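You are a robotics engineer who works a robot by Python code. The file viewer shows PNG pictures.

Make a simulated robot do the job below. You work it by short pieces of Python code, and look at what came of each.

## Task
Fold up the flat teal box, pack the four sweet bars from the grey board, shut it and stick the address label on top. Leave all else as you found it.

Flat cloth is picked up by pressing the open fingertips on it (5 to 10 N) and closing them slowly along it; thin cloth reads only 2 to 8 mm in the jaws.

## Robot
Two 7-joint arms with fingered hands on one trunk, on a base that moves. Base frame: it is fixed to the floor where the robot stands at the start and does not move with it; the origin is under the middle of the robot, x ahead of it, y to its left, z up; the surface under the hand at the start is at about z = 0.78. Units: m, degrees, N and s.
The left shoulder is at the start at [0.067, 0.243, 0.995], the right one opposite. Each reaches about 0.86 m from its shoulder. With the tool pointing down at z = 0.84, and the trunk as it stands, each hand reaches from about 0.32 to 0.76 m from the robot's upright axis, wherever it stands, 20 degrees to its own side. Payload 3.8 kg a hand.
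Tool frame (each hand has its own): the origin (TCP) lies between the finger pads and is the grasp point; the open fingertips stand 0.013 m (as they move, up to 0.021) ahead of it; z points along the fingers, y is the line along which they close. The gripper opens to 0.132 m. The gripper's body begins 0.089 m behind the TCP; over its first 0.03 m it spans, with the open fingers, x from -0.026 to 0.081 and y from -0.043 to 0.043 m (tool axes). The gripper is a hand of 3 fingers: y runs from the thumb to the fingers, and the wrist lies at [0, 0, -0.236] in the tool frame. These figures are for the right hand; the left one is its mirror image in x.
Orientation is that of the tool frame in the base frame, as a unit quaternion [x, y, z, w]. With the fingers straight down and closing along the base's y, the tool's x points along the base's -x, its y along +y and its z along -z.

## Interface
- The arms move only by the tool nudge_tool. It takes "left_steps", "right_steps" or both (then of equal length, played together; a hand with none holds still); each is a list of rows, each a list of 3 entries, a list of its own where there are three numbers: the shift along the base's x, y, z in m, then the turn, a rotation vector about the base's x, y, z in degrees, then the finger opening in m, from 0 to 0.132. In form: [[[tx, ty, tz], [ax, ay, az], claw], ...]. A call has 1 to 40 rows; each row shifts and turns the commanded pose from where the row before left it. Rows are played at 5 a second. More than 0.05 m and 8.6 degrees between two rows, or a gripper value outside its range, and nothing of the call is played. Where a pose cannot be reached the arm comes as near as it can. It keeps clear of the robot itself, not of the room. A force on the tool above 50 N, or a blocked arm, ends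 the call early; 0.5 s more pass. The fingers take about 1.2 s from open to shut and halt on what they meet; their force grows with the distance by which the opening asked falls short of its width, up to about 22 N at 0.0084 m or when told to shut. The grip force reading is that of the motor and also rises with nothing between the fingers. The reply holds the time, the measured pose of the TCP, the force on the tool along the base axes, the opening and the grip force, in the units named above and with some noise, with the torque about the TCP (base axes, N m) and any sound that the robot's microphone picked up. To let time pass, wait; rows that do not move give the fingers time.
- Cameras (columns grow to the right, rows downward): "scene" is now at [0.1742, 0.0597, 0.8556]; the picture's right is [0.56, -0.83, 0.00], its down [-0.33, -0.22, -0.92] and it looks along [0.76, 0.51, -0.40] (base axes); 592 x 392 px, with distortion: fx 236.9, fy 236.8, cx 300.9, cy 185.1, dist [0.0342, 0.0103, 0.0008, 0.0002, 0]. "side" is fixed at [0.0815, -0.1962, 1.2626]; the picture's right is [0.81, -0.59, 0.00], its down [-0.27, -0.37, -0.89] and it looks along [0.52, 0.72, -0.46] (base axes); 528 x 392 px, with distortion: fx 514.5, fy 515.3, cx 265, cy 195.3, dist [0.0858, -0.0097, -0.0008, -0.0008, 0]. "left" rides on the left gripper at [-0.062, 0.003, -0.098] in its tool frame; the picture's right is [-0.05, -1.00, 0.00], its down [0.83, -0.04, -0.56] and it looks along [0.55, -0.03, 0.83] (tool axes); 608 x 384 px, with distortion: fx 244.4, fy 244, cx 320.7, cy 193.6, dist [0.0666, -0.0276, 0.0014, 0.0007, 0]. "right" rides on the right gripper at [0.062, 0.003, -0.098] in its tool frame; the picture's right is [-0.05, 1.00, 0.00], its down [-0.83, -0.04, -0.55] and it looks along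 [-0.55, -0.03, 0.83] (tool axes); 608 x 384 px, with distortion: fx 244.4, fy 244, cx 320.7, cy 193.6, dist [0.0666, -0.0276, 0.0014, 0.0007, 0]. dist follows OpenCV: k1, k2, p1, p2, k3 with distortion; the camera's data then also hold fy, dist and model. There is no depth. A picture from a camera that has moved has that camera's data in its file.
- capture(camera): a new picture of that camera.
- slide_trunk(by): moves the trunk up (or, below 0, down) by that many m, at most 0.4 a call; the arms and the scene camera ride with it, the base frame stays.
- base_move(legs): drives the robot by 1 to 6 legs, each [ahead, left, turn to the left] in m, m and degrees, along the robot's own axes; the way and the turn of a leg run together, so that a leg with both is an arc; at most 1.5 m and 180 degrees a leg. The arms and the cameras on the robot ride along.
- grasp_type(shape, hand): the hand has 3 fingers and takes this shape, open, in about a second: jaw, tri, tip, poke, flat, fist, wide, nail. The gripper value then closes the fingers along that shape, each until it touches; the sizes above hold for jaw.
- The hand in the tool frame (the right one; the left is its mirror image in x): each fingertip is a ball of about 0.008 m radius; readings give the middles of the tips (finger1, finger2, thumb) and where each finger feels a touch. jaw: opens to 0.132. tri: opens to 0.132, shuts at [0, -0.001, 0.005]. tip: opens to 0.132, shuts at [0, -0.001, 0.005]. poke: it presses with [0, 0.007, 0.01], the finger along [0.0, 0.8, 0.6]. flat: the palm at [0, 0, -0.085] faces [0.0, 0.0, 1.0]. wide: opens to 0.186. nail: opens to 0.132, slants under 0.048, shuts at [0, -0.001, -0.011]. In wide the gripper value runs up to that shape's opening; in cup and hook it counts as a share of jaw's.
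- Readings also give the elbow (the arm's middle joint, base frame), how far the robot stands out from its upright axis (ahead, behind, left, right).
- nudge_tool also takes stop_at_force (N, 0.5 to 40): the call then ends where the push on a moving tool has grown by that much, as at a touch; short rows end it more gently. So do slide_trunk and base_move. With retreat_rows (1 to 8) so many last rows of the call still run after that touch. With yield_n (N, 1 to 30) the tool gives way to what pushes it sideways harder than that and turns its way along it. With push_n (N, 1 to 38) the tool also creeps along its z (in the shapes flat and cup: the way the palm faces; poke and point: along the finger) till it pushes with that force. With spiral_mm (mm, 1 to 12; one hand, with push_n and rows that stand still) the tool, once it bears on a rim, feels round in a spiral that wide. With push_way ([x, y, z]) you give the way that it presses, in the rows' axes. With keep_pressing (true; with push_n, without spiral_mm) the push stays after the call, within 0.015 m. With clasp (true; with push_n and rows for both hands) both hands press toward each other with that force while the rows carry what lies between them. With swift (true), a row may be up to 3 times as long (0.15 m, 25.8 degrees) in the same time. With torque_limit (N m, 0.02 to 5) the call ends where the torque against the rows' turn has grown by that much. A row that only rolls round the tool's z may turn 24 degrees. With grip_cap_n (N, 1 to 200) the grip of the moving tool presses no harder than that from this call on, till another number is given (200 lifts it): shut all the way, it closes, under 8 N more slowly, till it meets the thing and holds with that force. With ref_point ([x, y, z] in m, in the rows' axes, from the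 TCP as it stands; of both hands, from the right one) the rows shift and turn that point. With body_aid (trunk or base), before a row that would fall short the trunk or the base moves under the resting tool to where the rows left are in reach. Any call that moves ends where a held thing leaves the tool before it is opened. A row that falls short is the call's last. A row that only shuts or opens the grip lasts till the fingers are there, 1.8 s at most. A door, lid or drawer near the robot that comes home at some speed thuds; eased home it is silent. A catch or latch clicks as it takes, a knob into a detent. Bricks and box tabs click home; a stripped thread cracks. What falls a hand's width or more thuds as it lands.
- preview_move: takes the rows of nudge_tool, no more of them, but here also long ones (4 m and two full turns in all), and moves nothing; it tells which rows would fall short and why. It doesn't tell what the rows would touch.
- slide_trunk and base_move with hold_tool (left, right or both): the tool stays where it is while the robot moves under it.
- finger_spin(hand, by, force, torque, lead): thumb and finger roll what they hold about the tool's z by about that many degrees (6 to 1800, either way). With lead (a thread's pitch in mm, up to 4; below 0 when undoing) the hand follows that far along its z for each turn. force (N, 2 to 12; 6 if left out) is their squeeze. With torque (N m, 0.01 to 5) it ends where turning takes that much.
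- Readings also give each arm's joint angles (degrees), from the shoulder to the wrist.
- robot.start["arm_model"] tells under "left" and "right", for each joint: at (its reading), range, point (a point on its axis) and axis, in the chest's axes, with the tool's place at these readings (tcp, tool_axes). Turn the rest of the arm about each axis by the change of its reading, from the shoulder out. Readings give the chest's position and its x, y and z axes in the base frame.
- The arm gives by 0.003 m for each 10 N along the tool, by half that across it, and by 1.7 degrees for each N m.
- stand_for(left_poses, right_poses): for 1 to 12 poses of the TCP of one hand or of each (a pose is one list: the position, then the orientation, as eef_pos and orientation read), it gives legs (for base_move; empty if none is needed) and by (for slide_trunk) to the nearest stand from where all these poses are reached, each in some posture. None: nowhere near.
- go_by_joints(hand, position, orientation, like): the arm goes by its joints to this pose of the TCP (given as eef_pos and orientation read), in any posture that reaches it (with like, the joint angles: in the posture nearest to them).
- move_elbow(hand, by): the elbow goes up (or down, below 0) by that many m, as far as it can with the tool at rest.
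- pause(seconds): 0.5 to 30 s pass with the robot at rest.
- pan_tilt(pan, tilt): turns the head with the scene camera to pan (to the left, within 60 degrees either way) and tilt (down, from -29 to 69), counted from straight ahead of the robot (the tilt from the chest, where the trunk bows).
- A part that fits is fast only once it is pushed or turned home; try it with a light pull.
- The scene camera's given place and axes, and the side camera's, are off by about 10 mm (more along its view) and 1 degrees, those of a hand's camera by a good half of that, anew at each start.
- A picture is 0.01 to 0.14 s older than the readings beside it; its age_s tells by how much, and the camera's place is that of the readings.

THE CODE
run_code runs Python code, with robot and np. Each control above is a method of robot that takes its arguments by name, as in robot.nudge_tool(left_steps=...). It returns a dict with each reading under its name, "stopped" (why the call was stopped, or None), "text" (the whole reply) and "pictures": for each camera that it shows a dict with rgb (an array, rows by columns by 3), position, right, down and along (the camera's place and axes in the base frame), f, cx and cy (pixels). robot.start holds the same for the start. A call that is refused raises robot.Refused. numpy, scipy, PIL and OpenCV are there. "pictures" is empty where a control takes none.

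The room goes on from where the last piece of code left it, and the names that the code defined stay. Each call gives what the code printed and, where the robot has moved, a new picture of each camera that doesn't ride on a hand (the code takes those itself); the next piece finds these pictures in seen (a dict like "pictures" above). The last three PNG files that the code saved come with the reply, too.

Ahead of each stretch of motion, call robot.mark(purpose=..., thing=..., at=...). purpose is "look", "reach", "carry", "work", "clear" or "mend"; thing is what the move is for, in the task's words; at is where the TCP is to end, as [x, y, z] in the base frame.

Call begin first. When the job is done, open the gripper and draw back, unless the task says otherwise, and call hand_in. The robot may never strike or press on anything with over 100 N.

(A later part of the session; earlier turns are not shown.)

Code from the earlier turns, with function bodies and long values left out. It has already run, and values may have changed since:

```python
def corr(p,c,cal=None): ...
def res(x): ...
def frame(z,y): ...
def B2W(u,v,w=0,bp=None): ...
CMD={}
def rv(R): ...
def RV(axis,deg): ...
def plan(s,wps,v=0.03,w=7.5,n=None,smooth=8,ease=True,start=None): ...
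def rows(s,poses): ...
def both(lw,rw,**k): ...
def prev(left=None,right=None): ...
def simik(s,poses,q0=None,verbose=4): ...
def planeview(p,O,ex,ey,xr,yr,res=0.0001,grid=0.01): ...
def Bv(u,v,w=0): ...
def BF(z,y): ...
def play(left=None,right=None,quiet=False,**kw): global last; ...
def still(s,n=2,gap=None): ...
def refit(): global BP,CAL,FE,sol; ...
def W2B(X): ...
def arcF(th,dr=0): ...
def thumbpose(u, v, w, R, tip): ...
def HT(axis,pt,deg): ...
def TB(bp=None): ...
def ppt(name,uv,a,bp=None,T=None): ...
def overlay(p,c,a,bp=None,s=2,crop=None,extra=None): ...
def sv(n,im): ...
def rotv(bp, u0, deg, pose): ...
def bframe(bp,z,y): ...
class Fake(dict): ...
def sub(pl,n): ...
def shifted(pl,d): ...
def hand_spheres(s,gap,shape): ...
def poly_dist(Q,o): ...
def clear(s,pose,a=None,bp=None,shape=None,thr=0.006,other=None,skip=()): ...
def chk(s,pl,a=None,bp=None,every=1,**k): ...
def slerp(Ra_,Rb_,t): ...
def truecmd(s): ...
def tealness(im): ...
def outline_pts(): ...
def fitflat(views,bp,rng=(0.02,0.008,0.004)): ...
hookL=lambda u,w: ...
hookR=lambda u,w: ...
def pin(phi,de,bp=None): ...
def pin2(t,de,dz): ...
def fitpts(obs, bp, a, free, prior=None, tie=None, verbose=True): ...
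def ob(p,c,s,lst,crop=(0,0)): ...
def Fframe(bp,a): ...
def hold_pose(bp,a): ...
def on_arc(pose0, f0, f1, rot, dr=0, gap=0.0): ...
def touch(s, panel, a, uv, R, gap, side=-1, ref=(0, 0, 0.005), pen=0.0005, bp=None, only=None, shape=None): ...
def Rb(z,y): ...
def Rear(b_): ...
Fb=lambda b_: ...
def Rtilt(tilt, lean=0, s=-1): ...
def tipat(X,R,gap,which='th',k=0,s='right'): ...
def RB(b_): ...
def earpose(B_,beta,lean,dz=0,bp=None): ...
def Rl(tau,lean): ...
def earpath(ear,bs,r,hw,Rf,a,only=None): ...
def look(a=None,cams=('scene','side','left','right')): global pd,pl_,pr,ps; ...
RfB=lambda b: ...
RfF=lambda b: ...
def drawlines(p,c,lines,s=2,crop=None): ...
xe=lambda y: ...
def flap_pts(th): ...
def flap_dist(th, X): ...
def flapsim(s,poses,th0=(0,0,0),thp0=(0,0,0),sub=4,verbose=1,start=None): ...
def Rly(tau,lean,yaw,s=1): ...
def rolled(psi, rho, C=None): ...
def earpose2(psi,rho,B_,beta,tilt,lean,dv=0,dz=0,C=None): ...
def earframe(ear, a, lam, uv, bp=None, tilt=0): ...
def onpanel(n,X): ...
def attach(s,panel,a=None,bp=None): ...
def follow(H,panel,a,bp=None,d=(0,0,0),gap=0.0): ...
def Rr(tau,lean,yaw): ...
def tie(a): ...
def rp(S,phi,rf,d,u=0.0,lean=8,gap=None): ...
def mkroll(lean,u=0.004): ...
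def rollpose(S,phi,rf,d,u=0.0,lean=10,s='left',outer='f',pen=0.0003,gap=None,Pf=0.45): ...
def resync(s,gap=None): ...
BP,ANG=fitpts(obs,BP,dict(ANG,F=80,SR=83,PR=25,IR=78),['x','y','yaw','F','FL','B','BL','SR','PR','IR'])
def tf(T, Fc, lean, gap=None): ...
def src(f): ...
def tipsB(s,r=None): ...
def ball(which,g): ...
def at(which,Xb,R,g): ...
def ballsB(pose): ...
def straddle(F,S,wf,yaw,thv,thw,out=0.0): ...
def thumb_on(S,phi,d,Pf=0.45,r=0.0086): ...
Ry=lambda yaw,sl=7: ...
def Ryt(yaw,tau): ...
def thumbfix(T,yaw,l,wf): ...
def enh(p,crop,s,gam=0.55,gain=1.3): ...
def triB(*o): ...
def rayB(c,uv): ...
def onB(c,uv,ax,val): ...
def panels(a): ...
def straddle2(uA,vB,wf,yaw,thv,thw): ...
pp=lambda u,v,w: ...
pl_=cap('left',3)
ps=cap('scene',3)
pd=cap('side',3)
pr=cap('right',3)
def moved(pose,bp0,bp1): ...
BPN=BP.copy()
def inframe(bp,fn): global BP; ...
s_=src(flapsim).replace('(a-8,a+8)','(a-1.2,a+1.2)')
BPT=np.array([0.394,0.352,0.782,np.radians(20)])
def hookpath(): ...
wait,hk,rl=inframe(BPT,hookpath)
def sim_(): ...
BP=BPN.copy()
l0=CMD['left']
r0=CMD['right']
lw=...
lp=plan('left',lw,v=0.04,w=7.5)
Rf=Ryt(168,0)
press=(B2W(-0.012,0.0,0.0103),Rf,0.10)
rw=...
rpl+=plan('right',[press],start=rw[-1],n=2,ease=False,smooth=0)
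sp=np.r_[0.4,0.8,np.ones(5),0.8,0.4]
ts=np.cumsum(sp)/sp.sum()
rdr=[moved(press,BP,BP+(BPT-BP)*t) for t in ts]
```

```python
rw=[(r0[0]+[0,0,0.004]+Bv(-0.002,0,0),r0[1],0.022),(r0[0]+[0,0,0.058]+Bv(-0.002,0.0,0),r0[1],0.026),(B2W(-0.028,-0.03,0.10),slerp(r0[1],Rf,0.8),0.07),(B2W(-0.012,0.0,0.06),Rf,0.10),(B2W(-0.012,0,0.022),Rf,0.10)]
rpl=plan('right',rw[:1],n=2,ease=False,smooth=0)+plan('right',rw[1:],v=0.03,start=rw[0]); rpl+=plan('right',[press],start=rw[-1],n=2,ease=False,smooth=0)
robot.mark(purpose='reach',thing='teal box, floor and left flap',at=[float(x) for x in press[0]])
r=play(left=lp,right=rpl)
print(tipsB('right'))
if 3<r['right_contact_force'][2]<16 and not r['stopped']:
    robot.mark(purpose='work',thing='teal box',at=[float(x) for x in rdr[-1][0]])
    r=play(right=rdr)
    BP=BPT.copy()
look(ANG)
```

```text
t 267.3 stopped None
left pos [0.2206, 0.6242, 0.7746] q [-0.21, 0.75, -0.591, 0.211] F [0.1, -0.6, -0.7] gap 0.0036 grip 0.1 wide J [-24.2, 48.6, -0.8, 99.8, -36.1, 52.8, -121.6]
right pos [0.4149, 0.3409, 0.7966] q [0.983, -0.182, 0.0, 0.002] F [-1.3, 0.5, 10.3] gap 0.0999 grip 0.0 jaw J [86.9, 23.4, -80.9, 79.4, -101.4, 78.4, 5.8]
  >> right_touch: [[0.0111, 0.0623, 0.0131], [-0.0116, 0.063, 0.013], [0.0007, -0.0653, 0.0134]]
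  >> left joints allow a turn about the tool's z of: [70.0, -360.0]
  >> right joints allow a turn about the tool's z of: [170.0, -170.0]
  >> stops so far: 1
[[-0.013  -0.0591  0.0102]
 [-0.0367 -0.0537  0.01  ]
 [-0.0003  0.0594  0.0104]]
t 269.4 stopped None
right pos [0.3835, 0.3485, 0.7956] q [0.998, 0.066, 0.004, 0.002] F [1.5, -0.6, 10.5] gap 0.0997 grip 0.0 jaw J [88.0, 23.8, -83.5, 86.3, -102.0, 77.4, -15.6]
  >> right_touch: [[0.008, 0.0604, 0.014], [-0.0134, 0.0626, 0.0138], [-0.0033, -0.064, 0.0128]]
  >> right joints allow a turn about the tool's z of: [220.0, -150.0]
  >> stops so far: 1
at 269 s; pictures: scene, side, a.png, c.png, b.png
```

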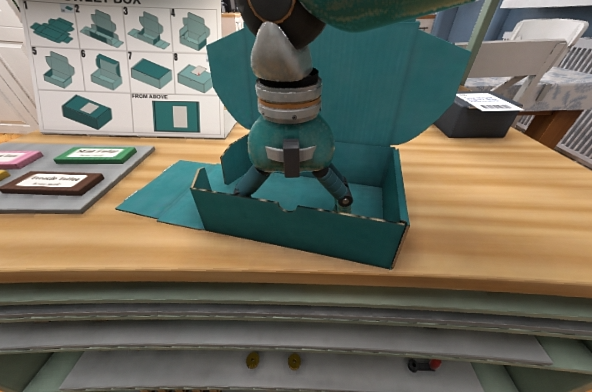

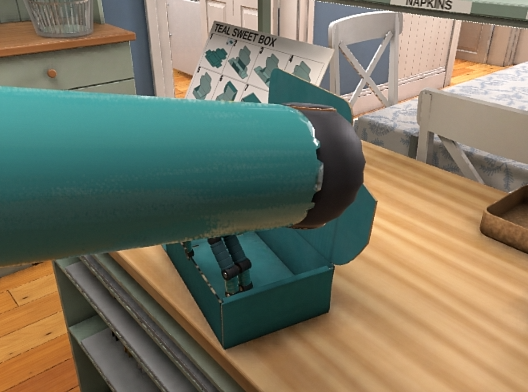

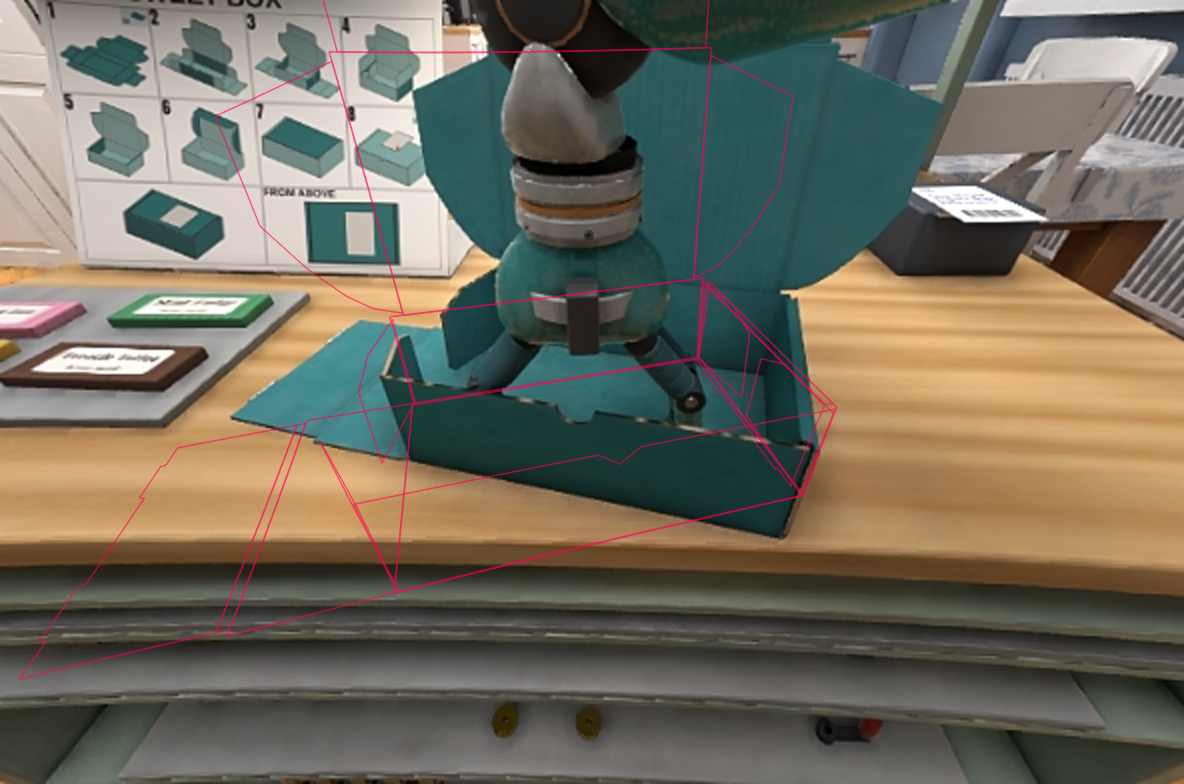

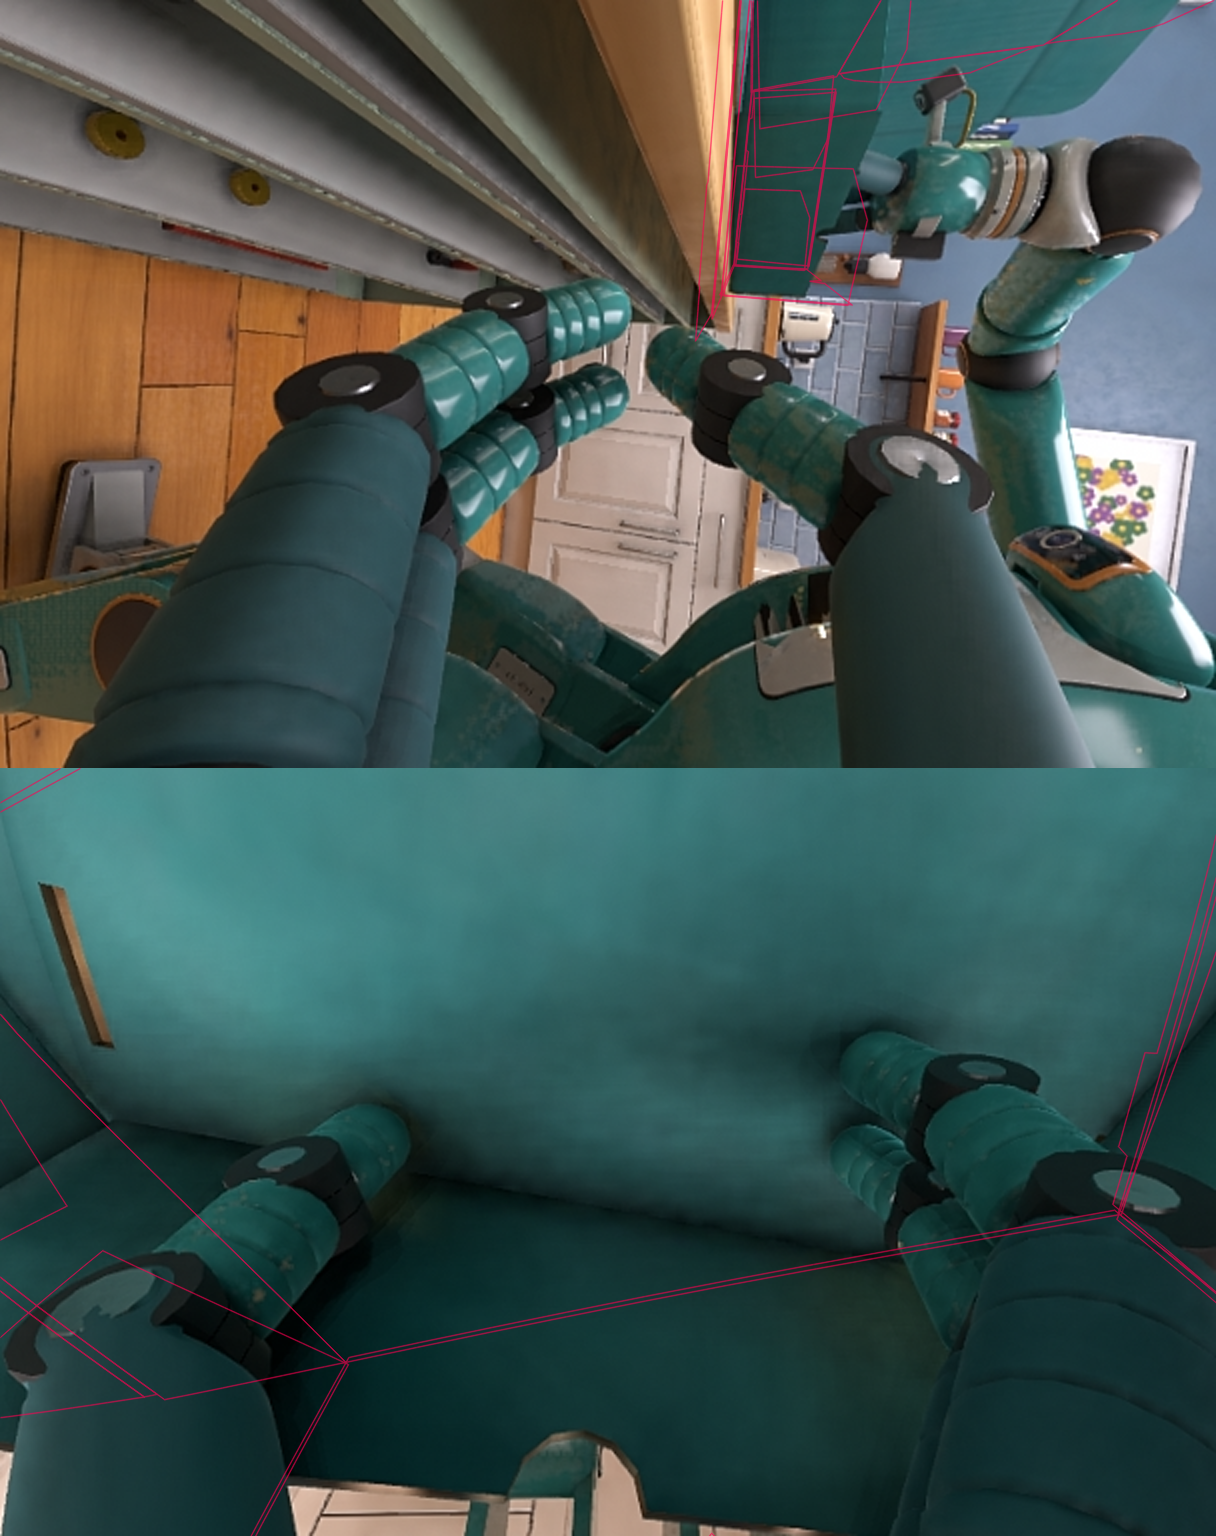

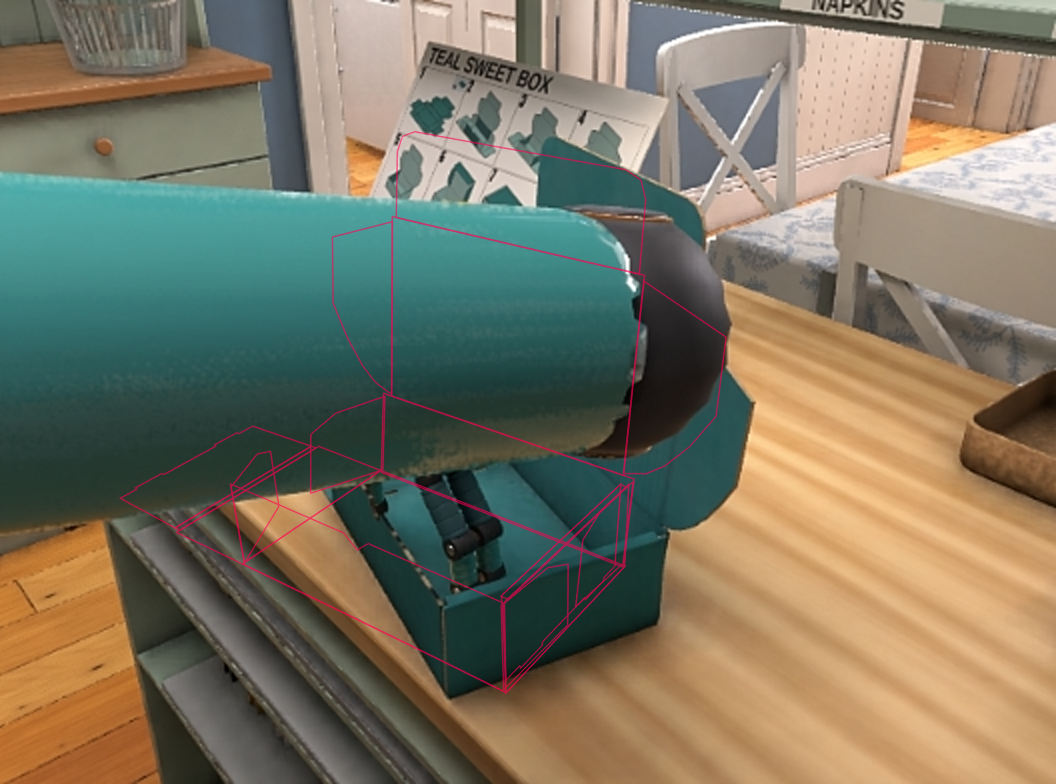

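```python
BP=BPN.copy()
obs=ob(ps,'scene',2,[('bot',(-0.079,-0.1222),(782,537)),('F',(-0.1527,0.121),(383,377)),('F',(-0.1527,-0.121),(809,450)),('IL',(-0.072,0.2738),(232,416)),('IL',(0.072,0.2738),(359,321)),('SL',(-0.079,0.1965),(314,441)),('FL',(-0.1347,0.1953),(409,335))])
obs+=ob(pr,'right',2,[('bot',(-0.078,0.121),(112,352))])
obs+=ob(pd,'side',2,[('bot',(-0.079,-0.123),(450,698)),('bot',(0.079,-0.123),(658,622))])
bp,aa=fitpts(obs,BP,ANG,['x','y','yaw','F','FL'])
def pinchFL(a,bp=None,r=0.048,h=0.046,tilt=0,lean=0,gap=0.0,dz=0):
    M=TB(bp)@panels(a)[0]['FL']; X=(M@np.r_[-(0.079+h),0.121+r,-0.001,1])[:3]
    n_in=M[:3,2]; R=frame((0,0,-1),n_in); T=TB(bp)[:3,:3]
    R=RV(T[:,1],-lean)@RV(T[:,0],tilt)@R
    return [X-R@np.array([0,0,0.004])+[0,0,dz],R,gap]
BP=bp.copy(); ANG.update(aa)
pf=pinchFL(ANG,tilt=8); print(ballsB(pf),W2B(pf[0]-0.236*pf[1][:,2]))
r0=CMD['right']
rw=[(r0[0]+Bv(0.01,0,0.045),r0[1],0.07),(B2W(-0.032,0.06,0.098),slerp(r0[1],pf[1],0.6),0.036),(pf[0]+[0,0,0.05],pf[1],0.03),(pf[0],pf[1],0.028)]
rpl=plan('right',rw,v=0.03)
print(len(rpl)); chk('right',rpl,ANG,thr=0.006)
for FLa,tl in ((110,10),(118,10),(118,14)):
    a={**ANG,'F':91,'FL':FLa,'SL':52,'PL':20,'IL':17}; print(FLa,tl,clear('right',pinchFL(a,tilt=tl),a,thr=0.02))
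prev(right=rpl+[pinchFL({**ANG,'F':91,'FL':90},BPT,tilt=10),pinchFL({**ANG,'F':91,'FL':118},BPT,tilt=10)])
```

```text
bp [ 0.4288  0.3387  0.782  -0.1642] yaw -9.41 {'F': 87.6, 'B': 82.0, 'Lid': 2.0, 'FR': 88.0, 'FL': 67.0, 'BR': 88.0, 'BL': 79.0, 'SR': 90.0, 'PR': 88.0, 'IR': 92.0}
 resid [1.7 2.3 0.6 0.8 0.5 1.5 1.7 2.4 1.7 1.5]
[[-0.0228  0.1368  0.0457]
 [-0.0443  0.1278  0.0444]
 [-0.04    0.1474  0.0477]] [-0.0368  0.1064  0.2845]
10
  r 0 ['F:thprox0 6']
110 10 ['F:f2prox0 8', 'FL:thtip0 -2']
118 10 ['F:f2prox0 2', 'FL:thtip0 -2']
118 14 ['F:f2prox0 1', 'FL:thtip0 -2']
PREVIEW: every row is in reach
right fingertips at the last pose, as now bent (base frame): [[0.33, 0.375, 0.815], [0.306, 0.376, 0.817], [0.335, 0.49, 0.835]]
at 269 s; pictures: scene, side
```

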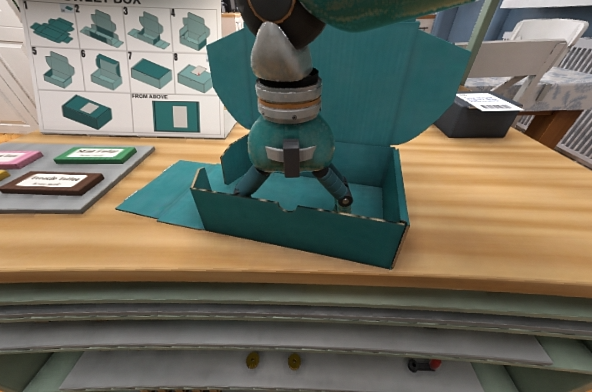

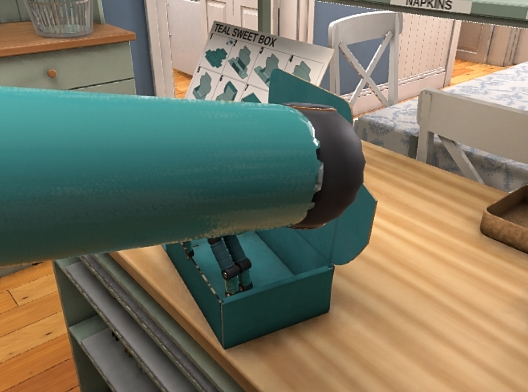

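```python
robot.mark(purpose='reach',thing='teal box, front left ear',at=[float(x) for x in pf[0]])
r=play(right=rpl+[[pf[0],pf[1],0.012],[pf[0],pf[1],0.0],[pf[0],pf[1],0.0]])
if r['right_grasp_force']>12 and not r['stopped']:
    sp=np.r_[0.4,0.8,np.ones(6),0.8,0.4]; ts=np.cumsum(sp)/sp.sum()
    rdr=[moved(pf,BP,BP+(BPT-BP)*t) for t in ts]
    robot.mark(purpose='work',thing='teal box',at=[float(x) for x in rdr[-1][0]])
    r=play(right=rdr)
    BP=BPT.copy()
look(ANG)
```

```text
t 273.9 stopped None
right pos [0.4143, 0.4816, 0.8325] q [0.991, 0.117, 0.019, -0.068] F [-0.1, -0.2, 0.2] gap 0.0 grip 22.1 jaw J [94.1, 5.9, -78.3, 60.8, -97.4, 73.6, -29.6]
  >> left_mean force: [0.19, -0.12, 0.15]
  >> right_mean force: [-0.05, -0.06, 0.36]
  >> right_touch: [[0.0113, 0.0014, 0.0056], [-0.0125, 0.0019, 0.0065], [0.0003, -0.0019, 0.0029]]
  >> right joints allow a turn about the tool's z of: [200.0, -140.0]
  >> stops so far: 1
t 276.3 stopped None
right pos [0.3113, 0.4694, 0.8325] q [0.928, 0.365, 0.003, -0.068] F [-0.5, 0.5, 0.7] gap 0.0 grip 22.1 jaw J [93.0, 11.2, -81.3, 84.6, -98.1, 74.4, -40.5]
  >> right_touch: [[0.0113, 0.001, 0.0052], [-0.0117, 0.0025, 0.0061], [0.0002, -0.0022, 0.0021]]
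  >> right joints allow a turn about the tool's z of: [240.0, -130.0]
  >> stops so far: 1
at 276 s; pictures: scene, side, a.png, c.png, b.png
```

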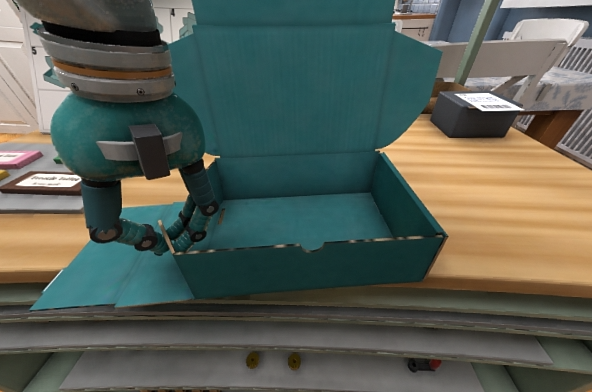

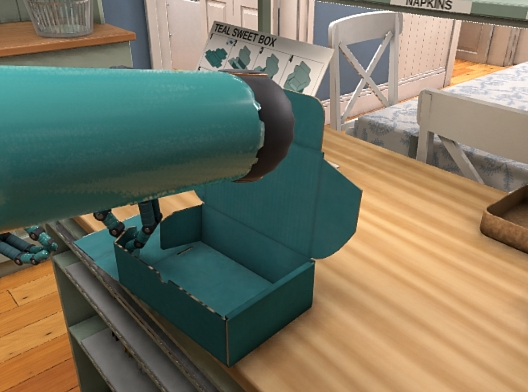

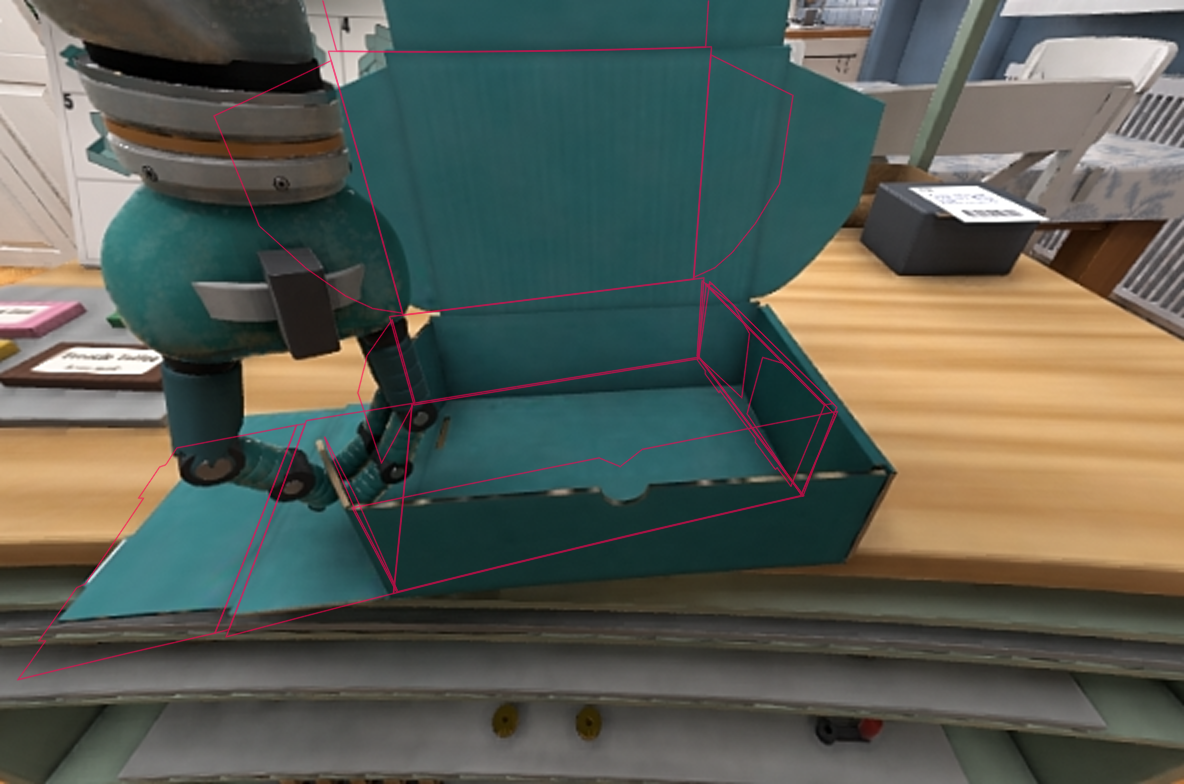

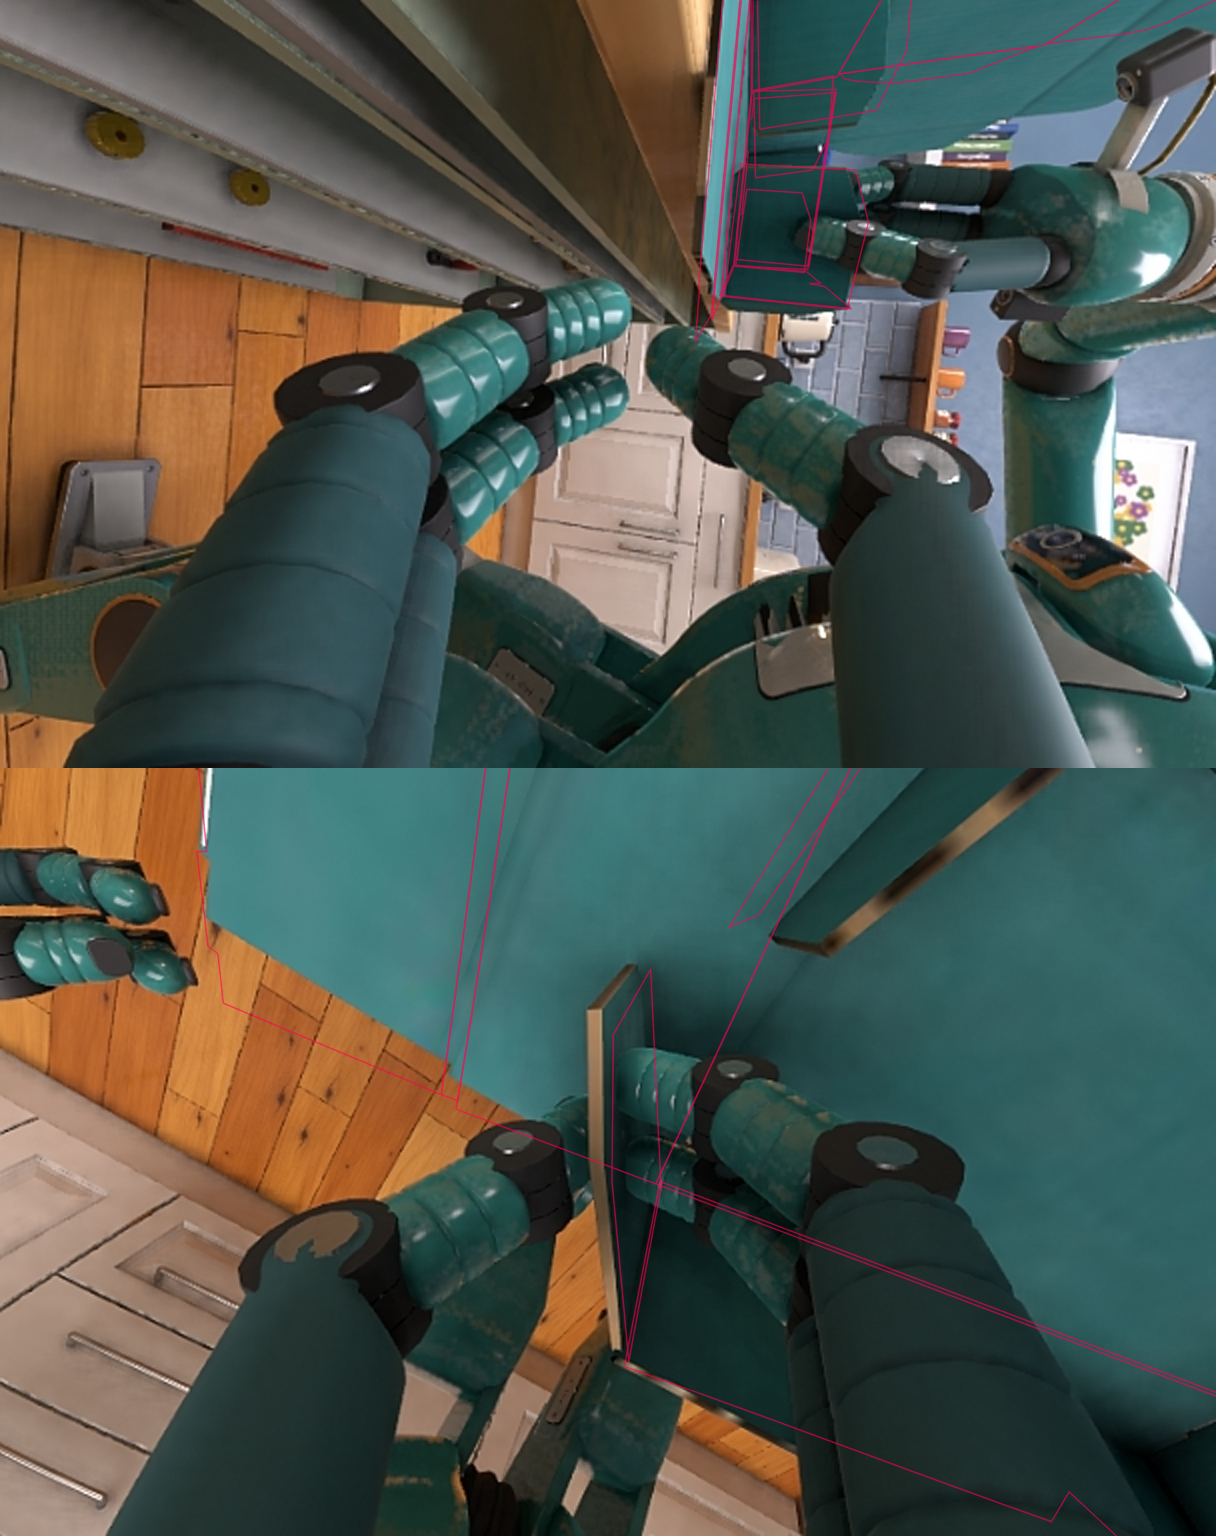

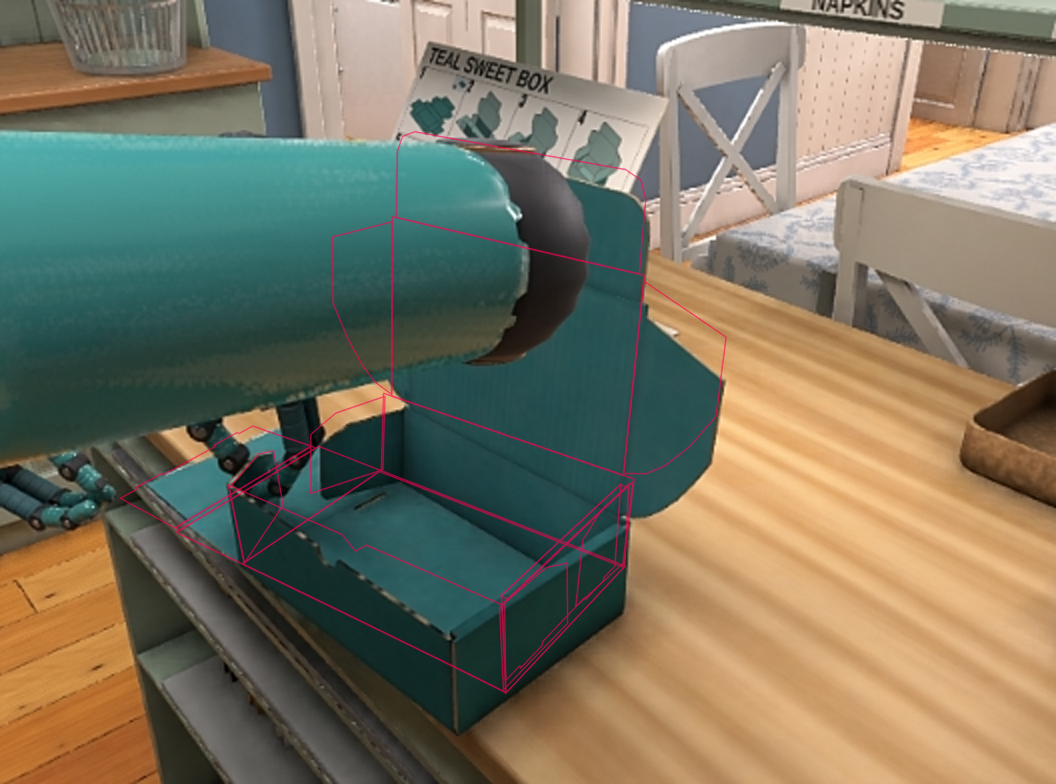

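```python
obs=ob(ps,'scene',2,[('bot',(-0.079,-0.1222),(847,562)),('F',(-0.1527,0.121),(350,508)),('F',(-0.1527,-0.121),(888,472)),('IL',(-0.072,0.2738),(58,621)),('SL',(-0.079,0.1965),(230,614)),('bot',(-0.079,0.1222),(390,594)),('B',(0.1535,0.121),(433,316)),('B',(0.1535,-0.121),(757,305)),('bot',(0.078,-0.116),(741,384)),('Lid',(0.3071,-0.112),(783,47)),('Lid',(0.3071,0.112),(390,52))])
obs+=ob(pr,'right',2,[('IL',(-0.072,0.2738),(208,150)),('F',(-0.1527,0.121),(617,586)),('BL',(0.0815,0.1953),(773,170)),('FL',(-0.1347,0.1953),(632,198))])
obs+=ob(pd,'side',2,[('bot',(-0.079,-0.123),(458,736)),('bot',(0.079,-0.123),(624,610)),('bot',(0.078,0.121),(403,483))])
bp,aa=fitpts(obs,[0.38,0.34,0.782,np.radians(10)],ANG,['x','y','yaw','F','FL','B','BL','Lid'])
BP=bp.copy(); ANG.update(aa)
sv('a.png',overlay(ps,'scene',aa,bp,s=2))
def edge_u(v,bp=None):
    us=np.linspace(-0.15,0.15,601); X=np.array([B2W(u,v,0,bp) for u in us]); return us[np.argmin(abs(X[:,0]-xe(X[:,1])))]
print([round(edge_u(v),3) for v in (-0.12,0,0.12,0.24,0.34)])
print(tipsB('right'))
```

```text
bp [0.3744 0.3351 0.782  0.1675] yaw 9.60 {'F': 91.1, 'B': 79.8, 'Lid': 3.0, 'FR': 88.0, 'FL': 60.4, 'BR': 88.0, 'BL': 77.1, 'SR': 90.0, 'PR': 88.0, 'IR': 92.0}
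 resid [ 3.1  3.2  3.7  3.1  1.4  2.   2.3  2.9  1.   1.5  0.6  3.9  0.5  0.7 22.6  1.8  2.2  1.5]
[np.float64(-0.074), np.float64(-0.06), np.float64(-0.046), np.float64(-0.033), np.float64(-0.021)]
[[-0.0263  0.1448  0.0454]
 [-0.046   0.1314  0.0442]
 [-0.0439  0.1502  0.0475]]
at 276 s; pictures: a.png
```

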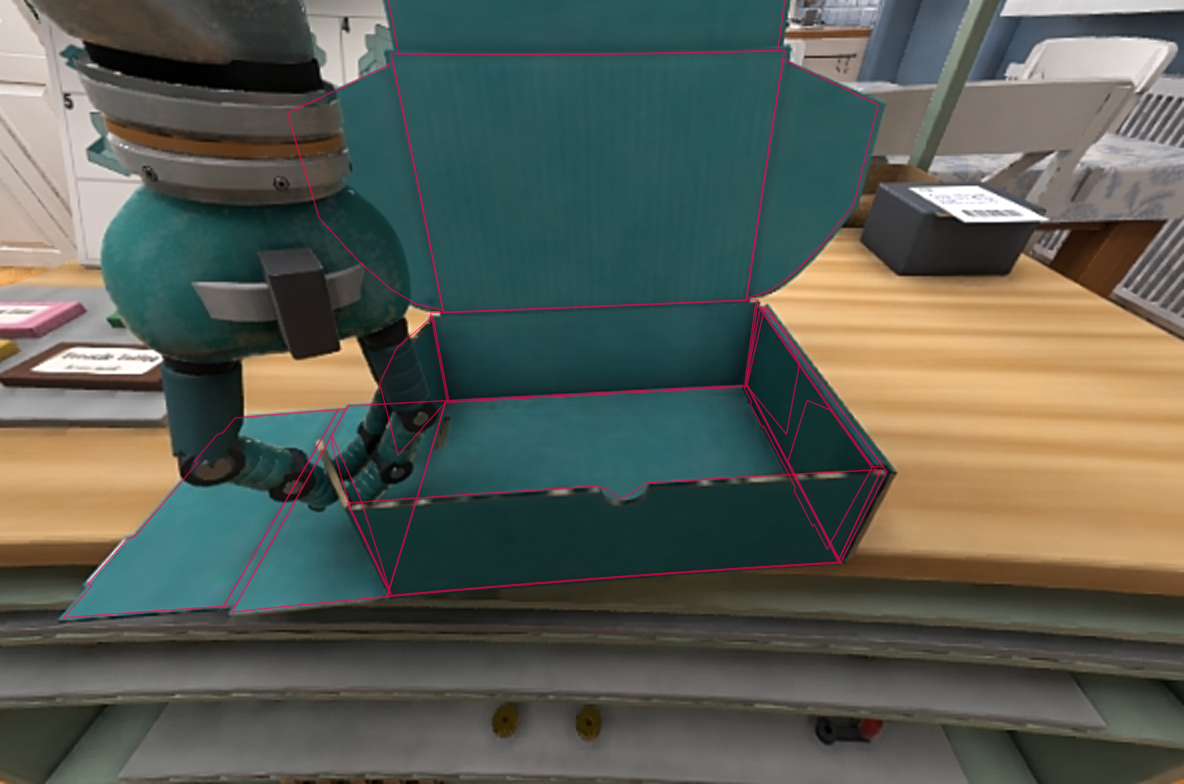

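```python
r0=CMD['right']; pe=[r0[0]+Bv(0.006,-0.042,0.0005),RV((0,0,1),10)@r0[1],0.0]
robot.mark(purpose='work',thing='teal box',at=[float(x) for x in pe[0]])
r=play(right=plan('right',[pe],v=0.012))
look(ANG,cams=('side',))
```

```text
t 277.6 stopped None
right pos [0.3238, 0.4304, 0.8328] q [0.894, 0.442, -0.003, -0.07] F [-0.3, 0.0, 1.0] gap 0.0 grip 22.7 jaw J [91.8, 17.8, -81.4, 89.2, -96.4, 74.3, -52.7]
  >> right_touch: [[0.0116, 0.0011, 0.0054], [-0.0121, 0.0025, 0.0044], [0.0001, -0.0021, 0.0028]]
  >> right joints allow a turn about the tool's z of: [230.0, -110.0]
  >> stops so far: 1
at 278 s; pictures: scene, side, a.png, c.png, b.png
```

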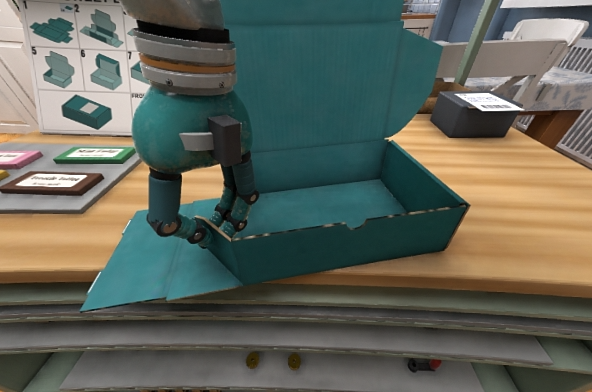

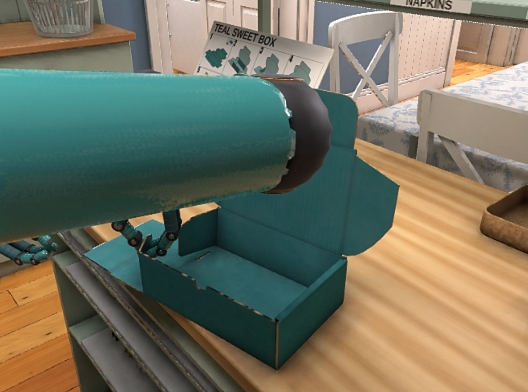

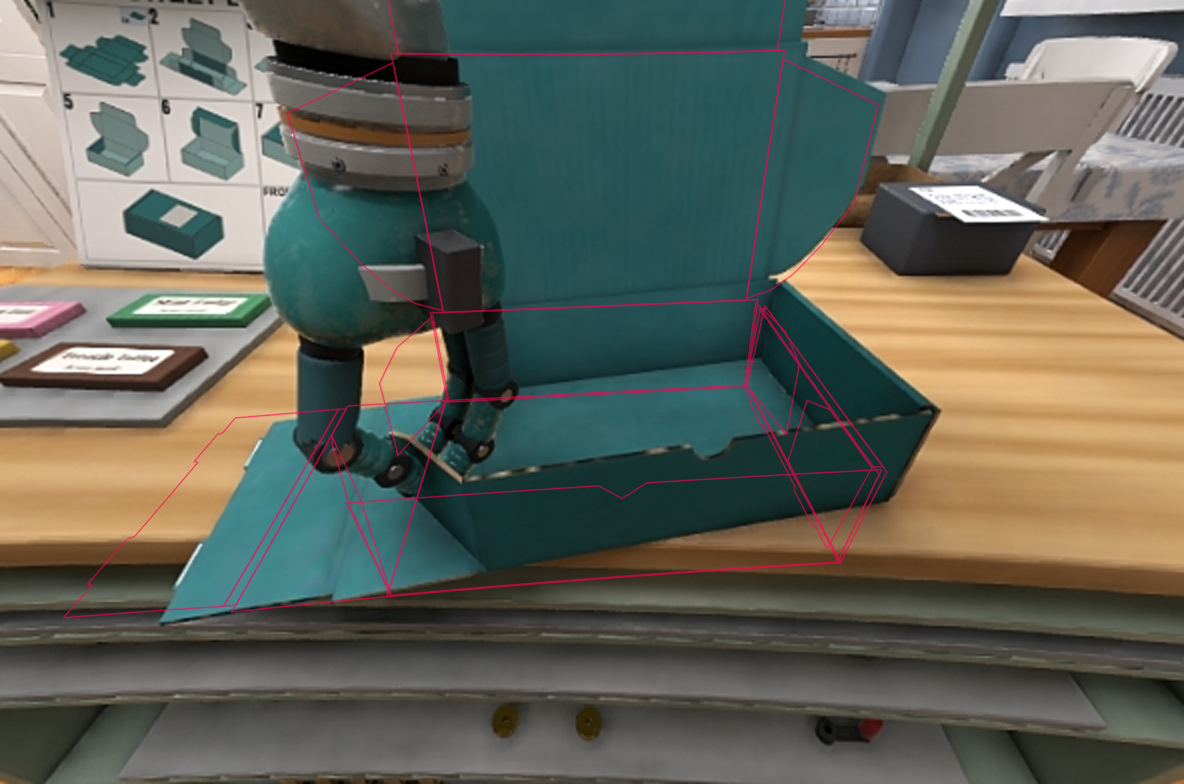

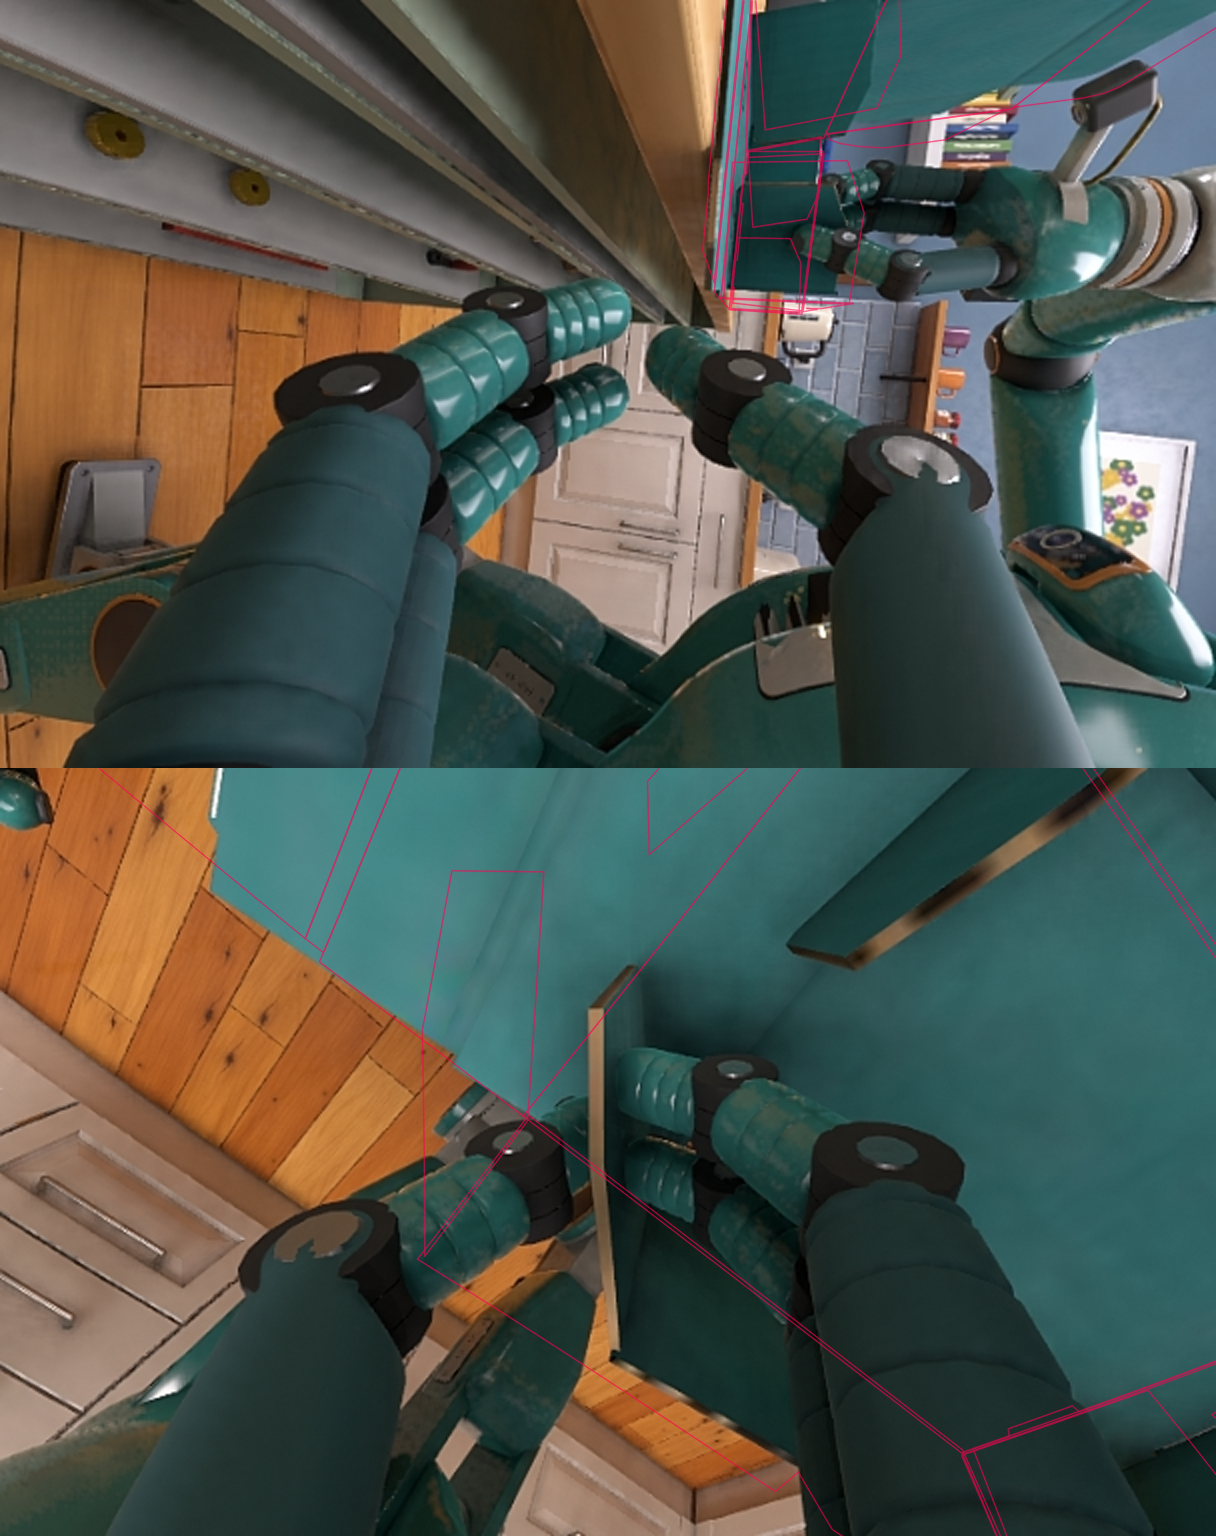

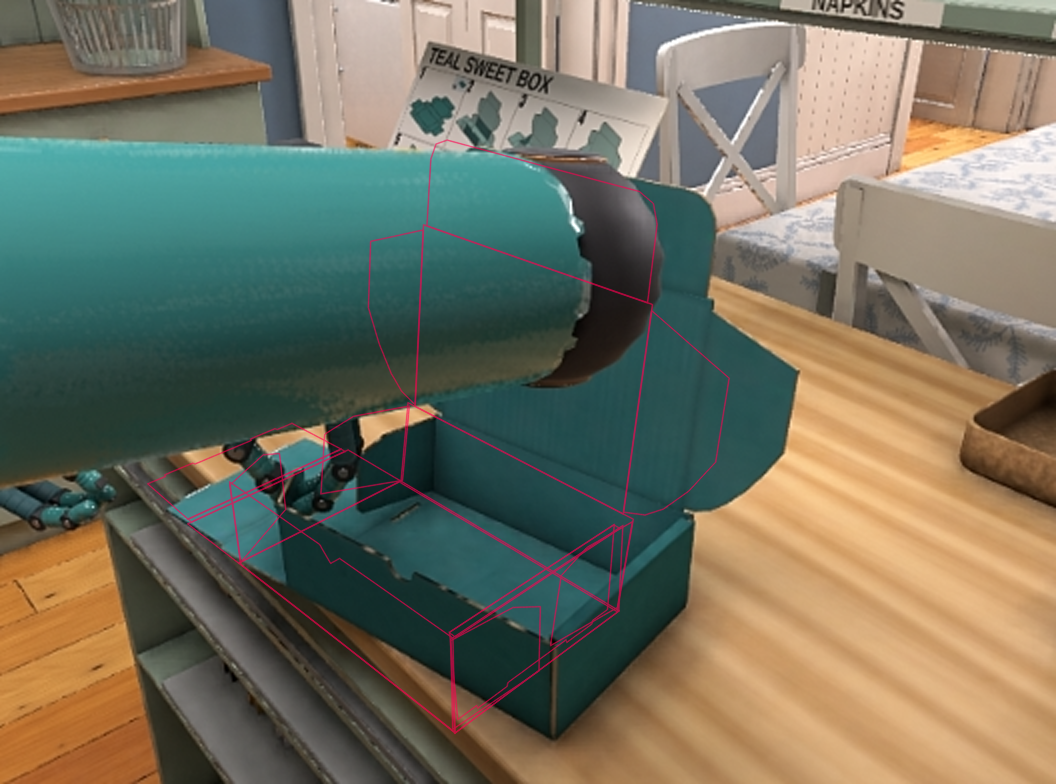

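```python
obs=ob(ps,'scene',2,[('bot',(-0.079,-0.1235),(888,501)),('F',(-0.1527,0.121),(464,481)),('F',(-0.1527,-0.121),(933,410)),('IL',(-0.072,0.2738),(160,624)),('IL',(0.072,0.2738),(274,423)),('SL',(-0.079,0.1965),(332,600)),('bot',(-0.079,0.1222),(484,570)),('B',(0.1535,-0.121),(777,281)),('bot',(0.078,-0.116),(759,356)),('Lid',(0.3071,-0.112),(803,42))])
obs+=ob(pr,'right',2,[('IL',(-0.072,0.2738),(212,122)),('F',(-0.1527,0.121),(615,586)),('BL',(0.0815,0.1953),(789,179)),('SL',(-0.079,0.1965),(453,294))])
obs+=ob(pd,'side',2,[('bot',(-0.079,-0.1235),(555,739)),('bot',(0.079,-0.1235),(686,604)),('bot',(0.078,0.121),(434,490)),('IL',(-0.072,0.2738),(167,511))])
bp,aa=fitpts(obs,[0.39,0.31,0.782,np.radians(17)],ANG,['x','y','yaw','F','B','BL','Lid'])
BP=bp.copy(); ANG.update(aa)
print([round(edge_u(v),3) for v in (-0.12,0,0.12,0.24,0.34)])
tb=tipsB('right'); print(tb)
print('FL from tips',90-np.degrees(np.arctan2(tb[0,1]-tb[1,1],tb[0,0]-tb[1,0])),90-np.degrees(np.arctan2(tb[:2,1].mean()+0.006-0.121,tb[:2,0].mean()-0.004+0.079)))
sv('a.png',overlay(ps,'scene',aa,bp,s=2))
# the counter's edge from the left camera, which looks along it
cl=corr(pl_,'left'); sv('c.png',drawlines(pl_,'left',[np.array([[xe(y),y,0.78] for y in np.linspace(-0.17,0.72,30)])],s=2))
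```

```text
bp [0.404  0.3018 0.782  0.2841] yaw 16.28 {'F': 89.9, 'B': 82.4, 'Lid': 0.6, 'FR': 88.0, 'FL': 60.4, 'BR': 88.0, 'BL': 77.8, 'SR': 90.0, 'PR': 88.0, 'IR': 92.0}
 resid [1.3 1.4 2.5 2.7 0.1 1.5 0.7 1.8 1.4 1.2 4.8 1.2 1.1 3.4 0.7 1.4 1.6 0.9]
[np.float64(-0.118), np.float64(-0.09), np.float64(-0.062), np.float64(-0.033), np.float64(-0.01)]
[[-0.0275  0.1485  0.0457]
 [-0.0464  0.134   0.0445]
 [-0.0453  0.1529  0.0479]]
FL from tips 52.61133797407225 55.360853564186804
Traceback (most recent call last):
  File "code159", line 11, in <module>
    cl=corr(pl_,'left'); sv('c.png',drawlines(pl_,'left',[np.array([[xe(y),y,0.78] for y in np.linspace(-0.17,0.72,30)])],s=2))
                                    ~~~~~~~~~^^^^^^^^^^^^^^^^^^^^^^^^^^^^^^^^^^^^^^^^^^^^^^^^^^^^^^^^^^^^^^^^^^^^^^^^^^^^^^^^^
  File "code74", line 4, in drawlines
    for k,(A,B_) in enumerate(lines):
          ^^^^^^
ValueError: too many values to unpack (expected 2)
at 278 s; pictures: a.png
```

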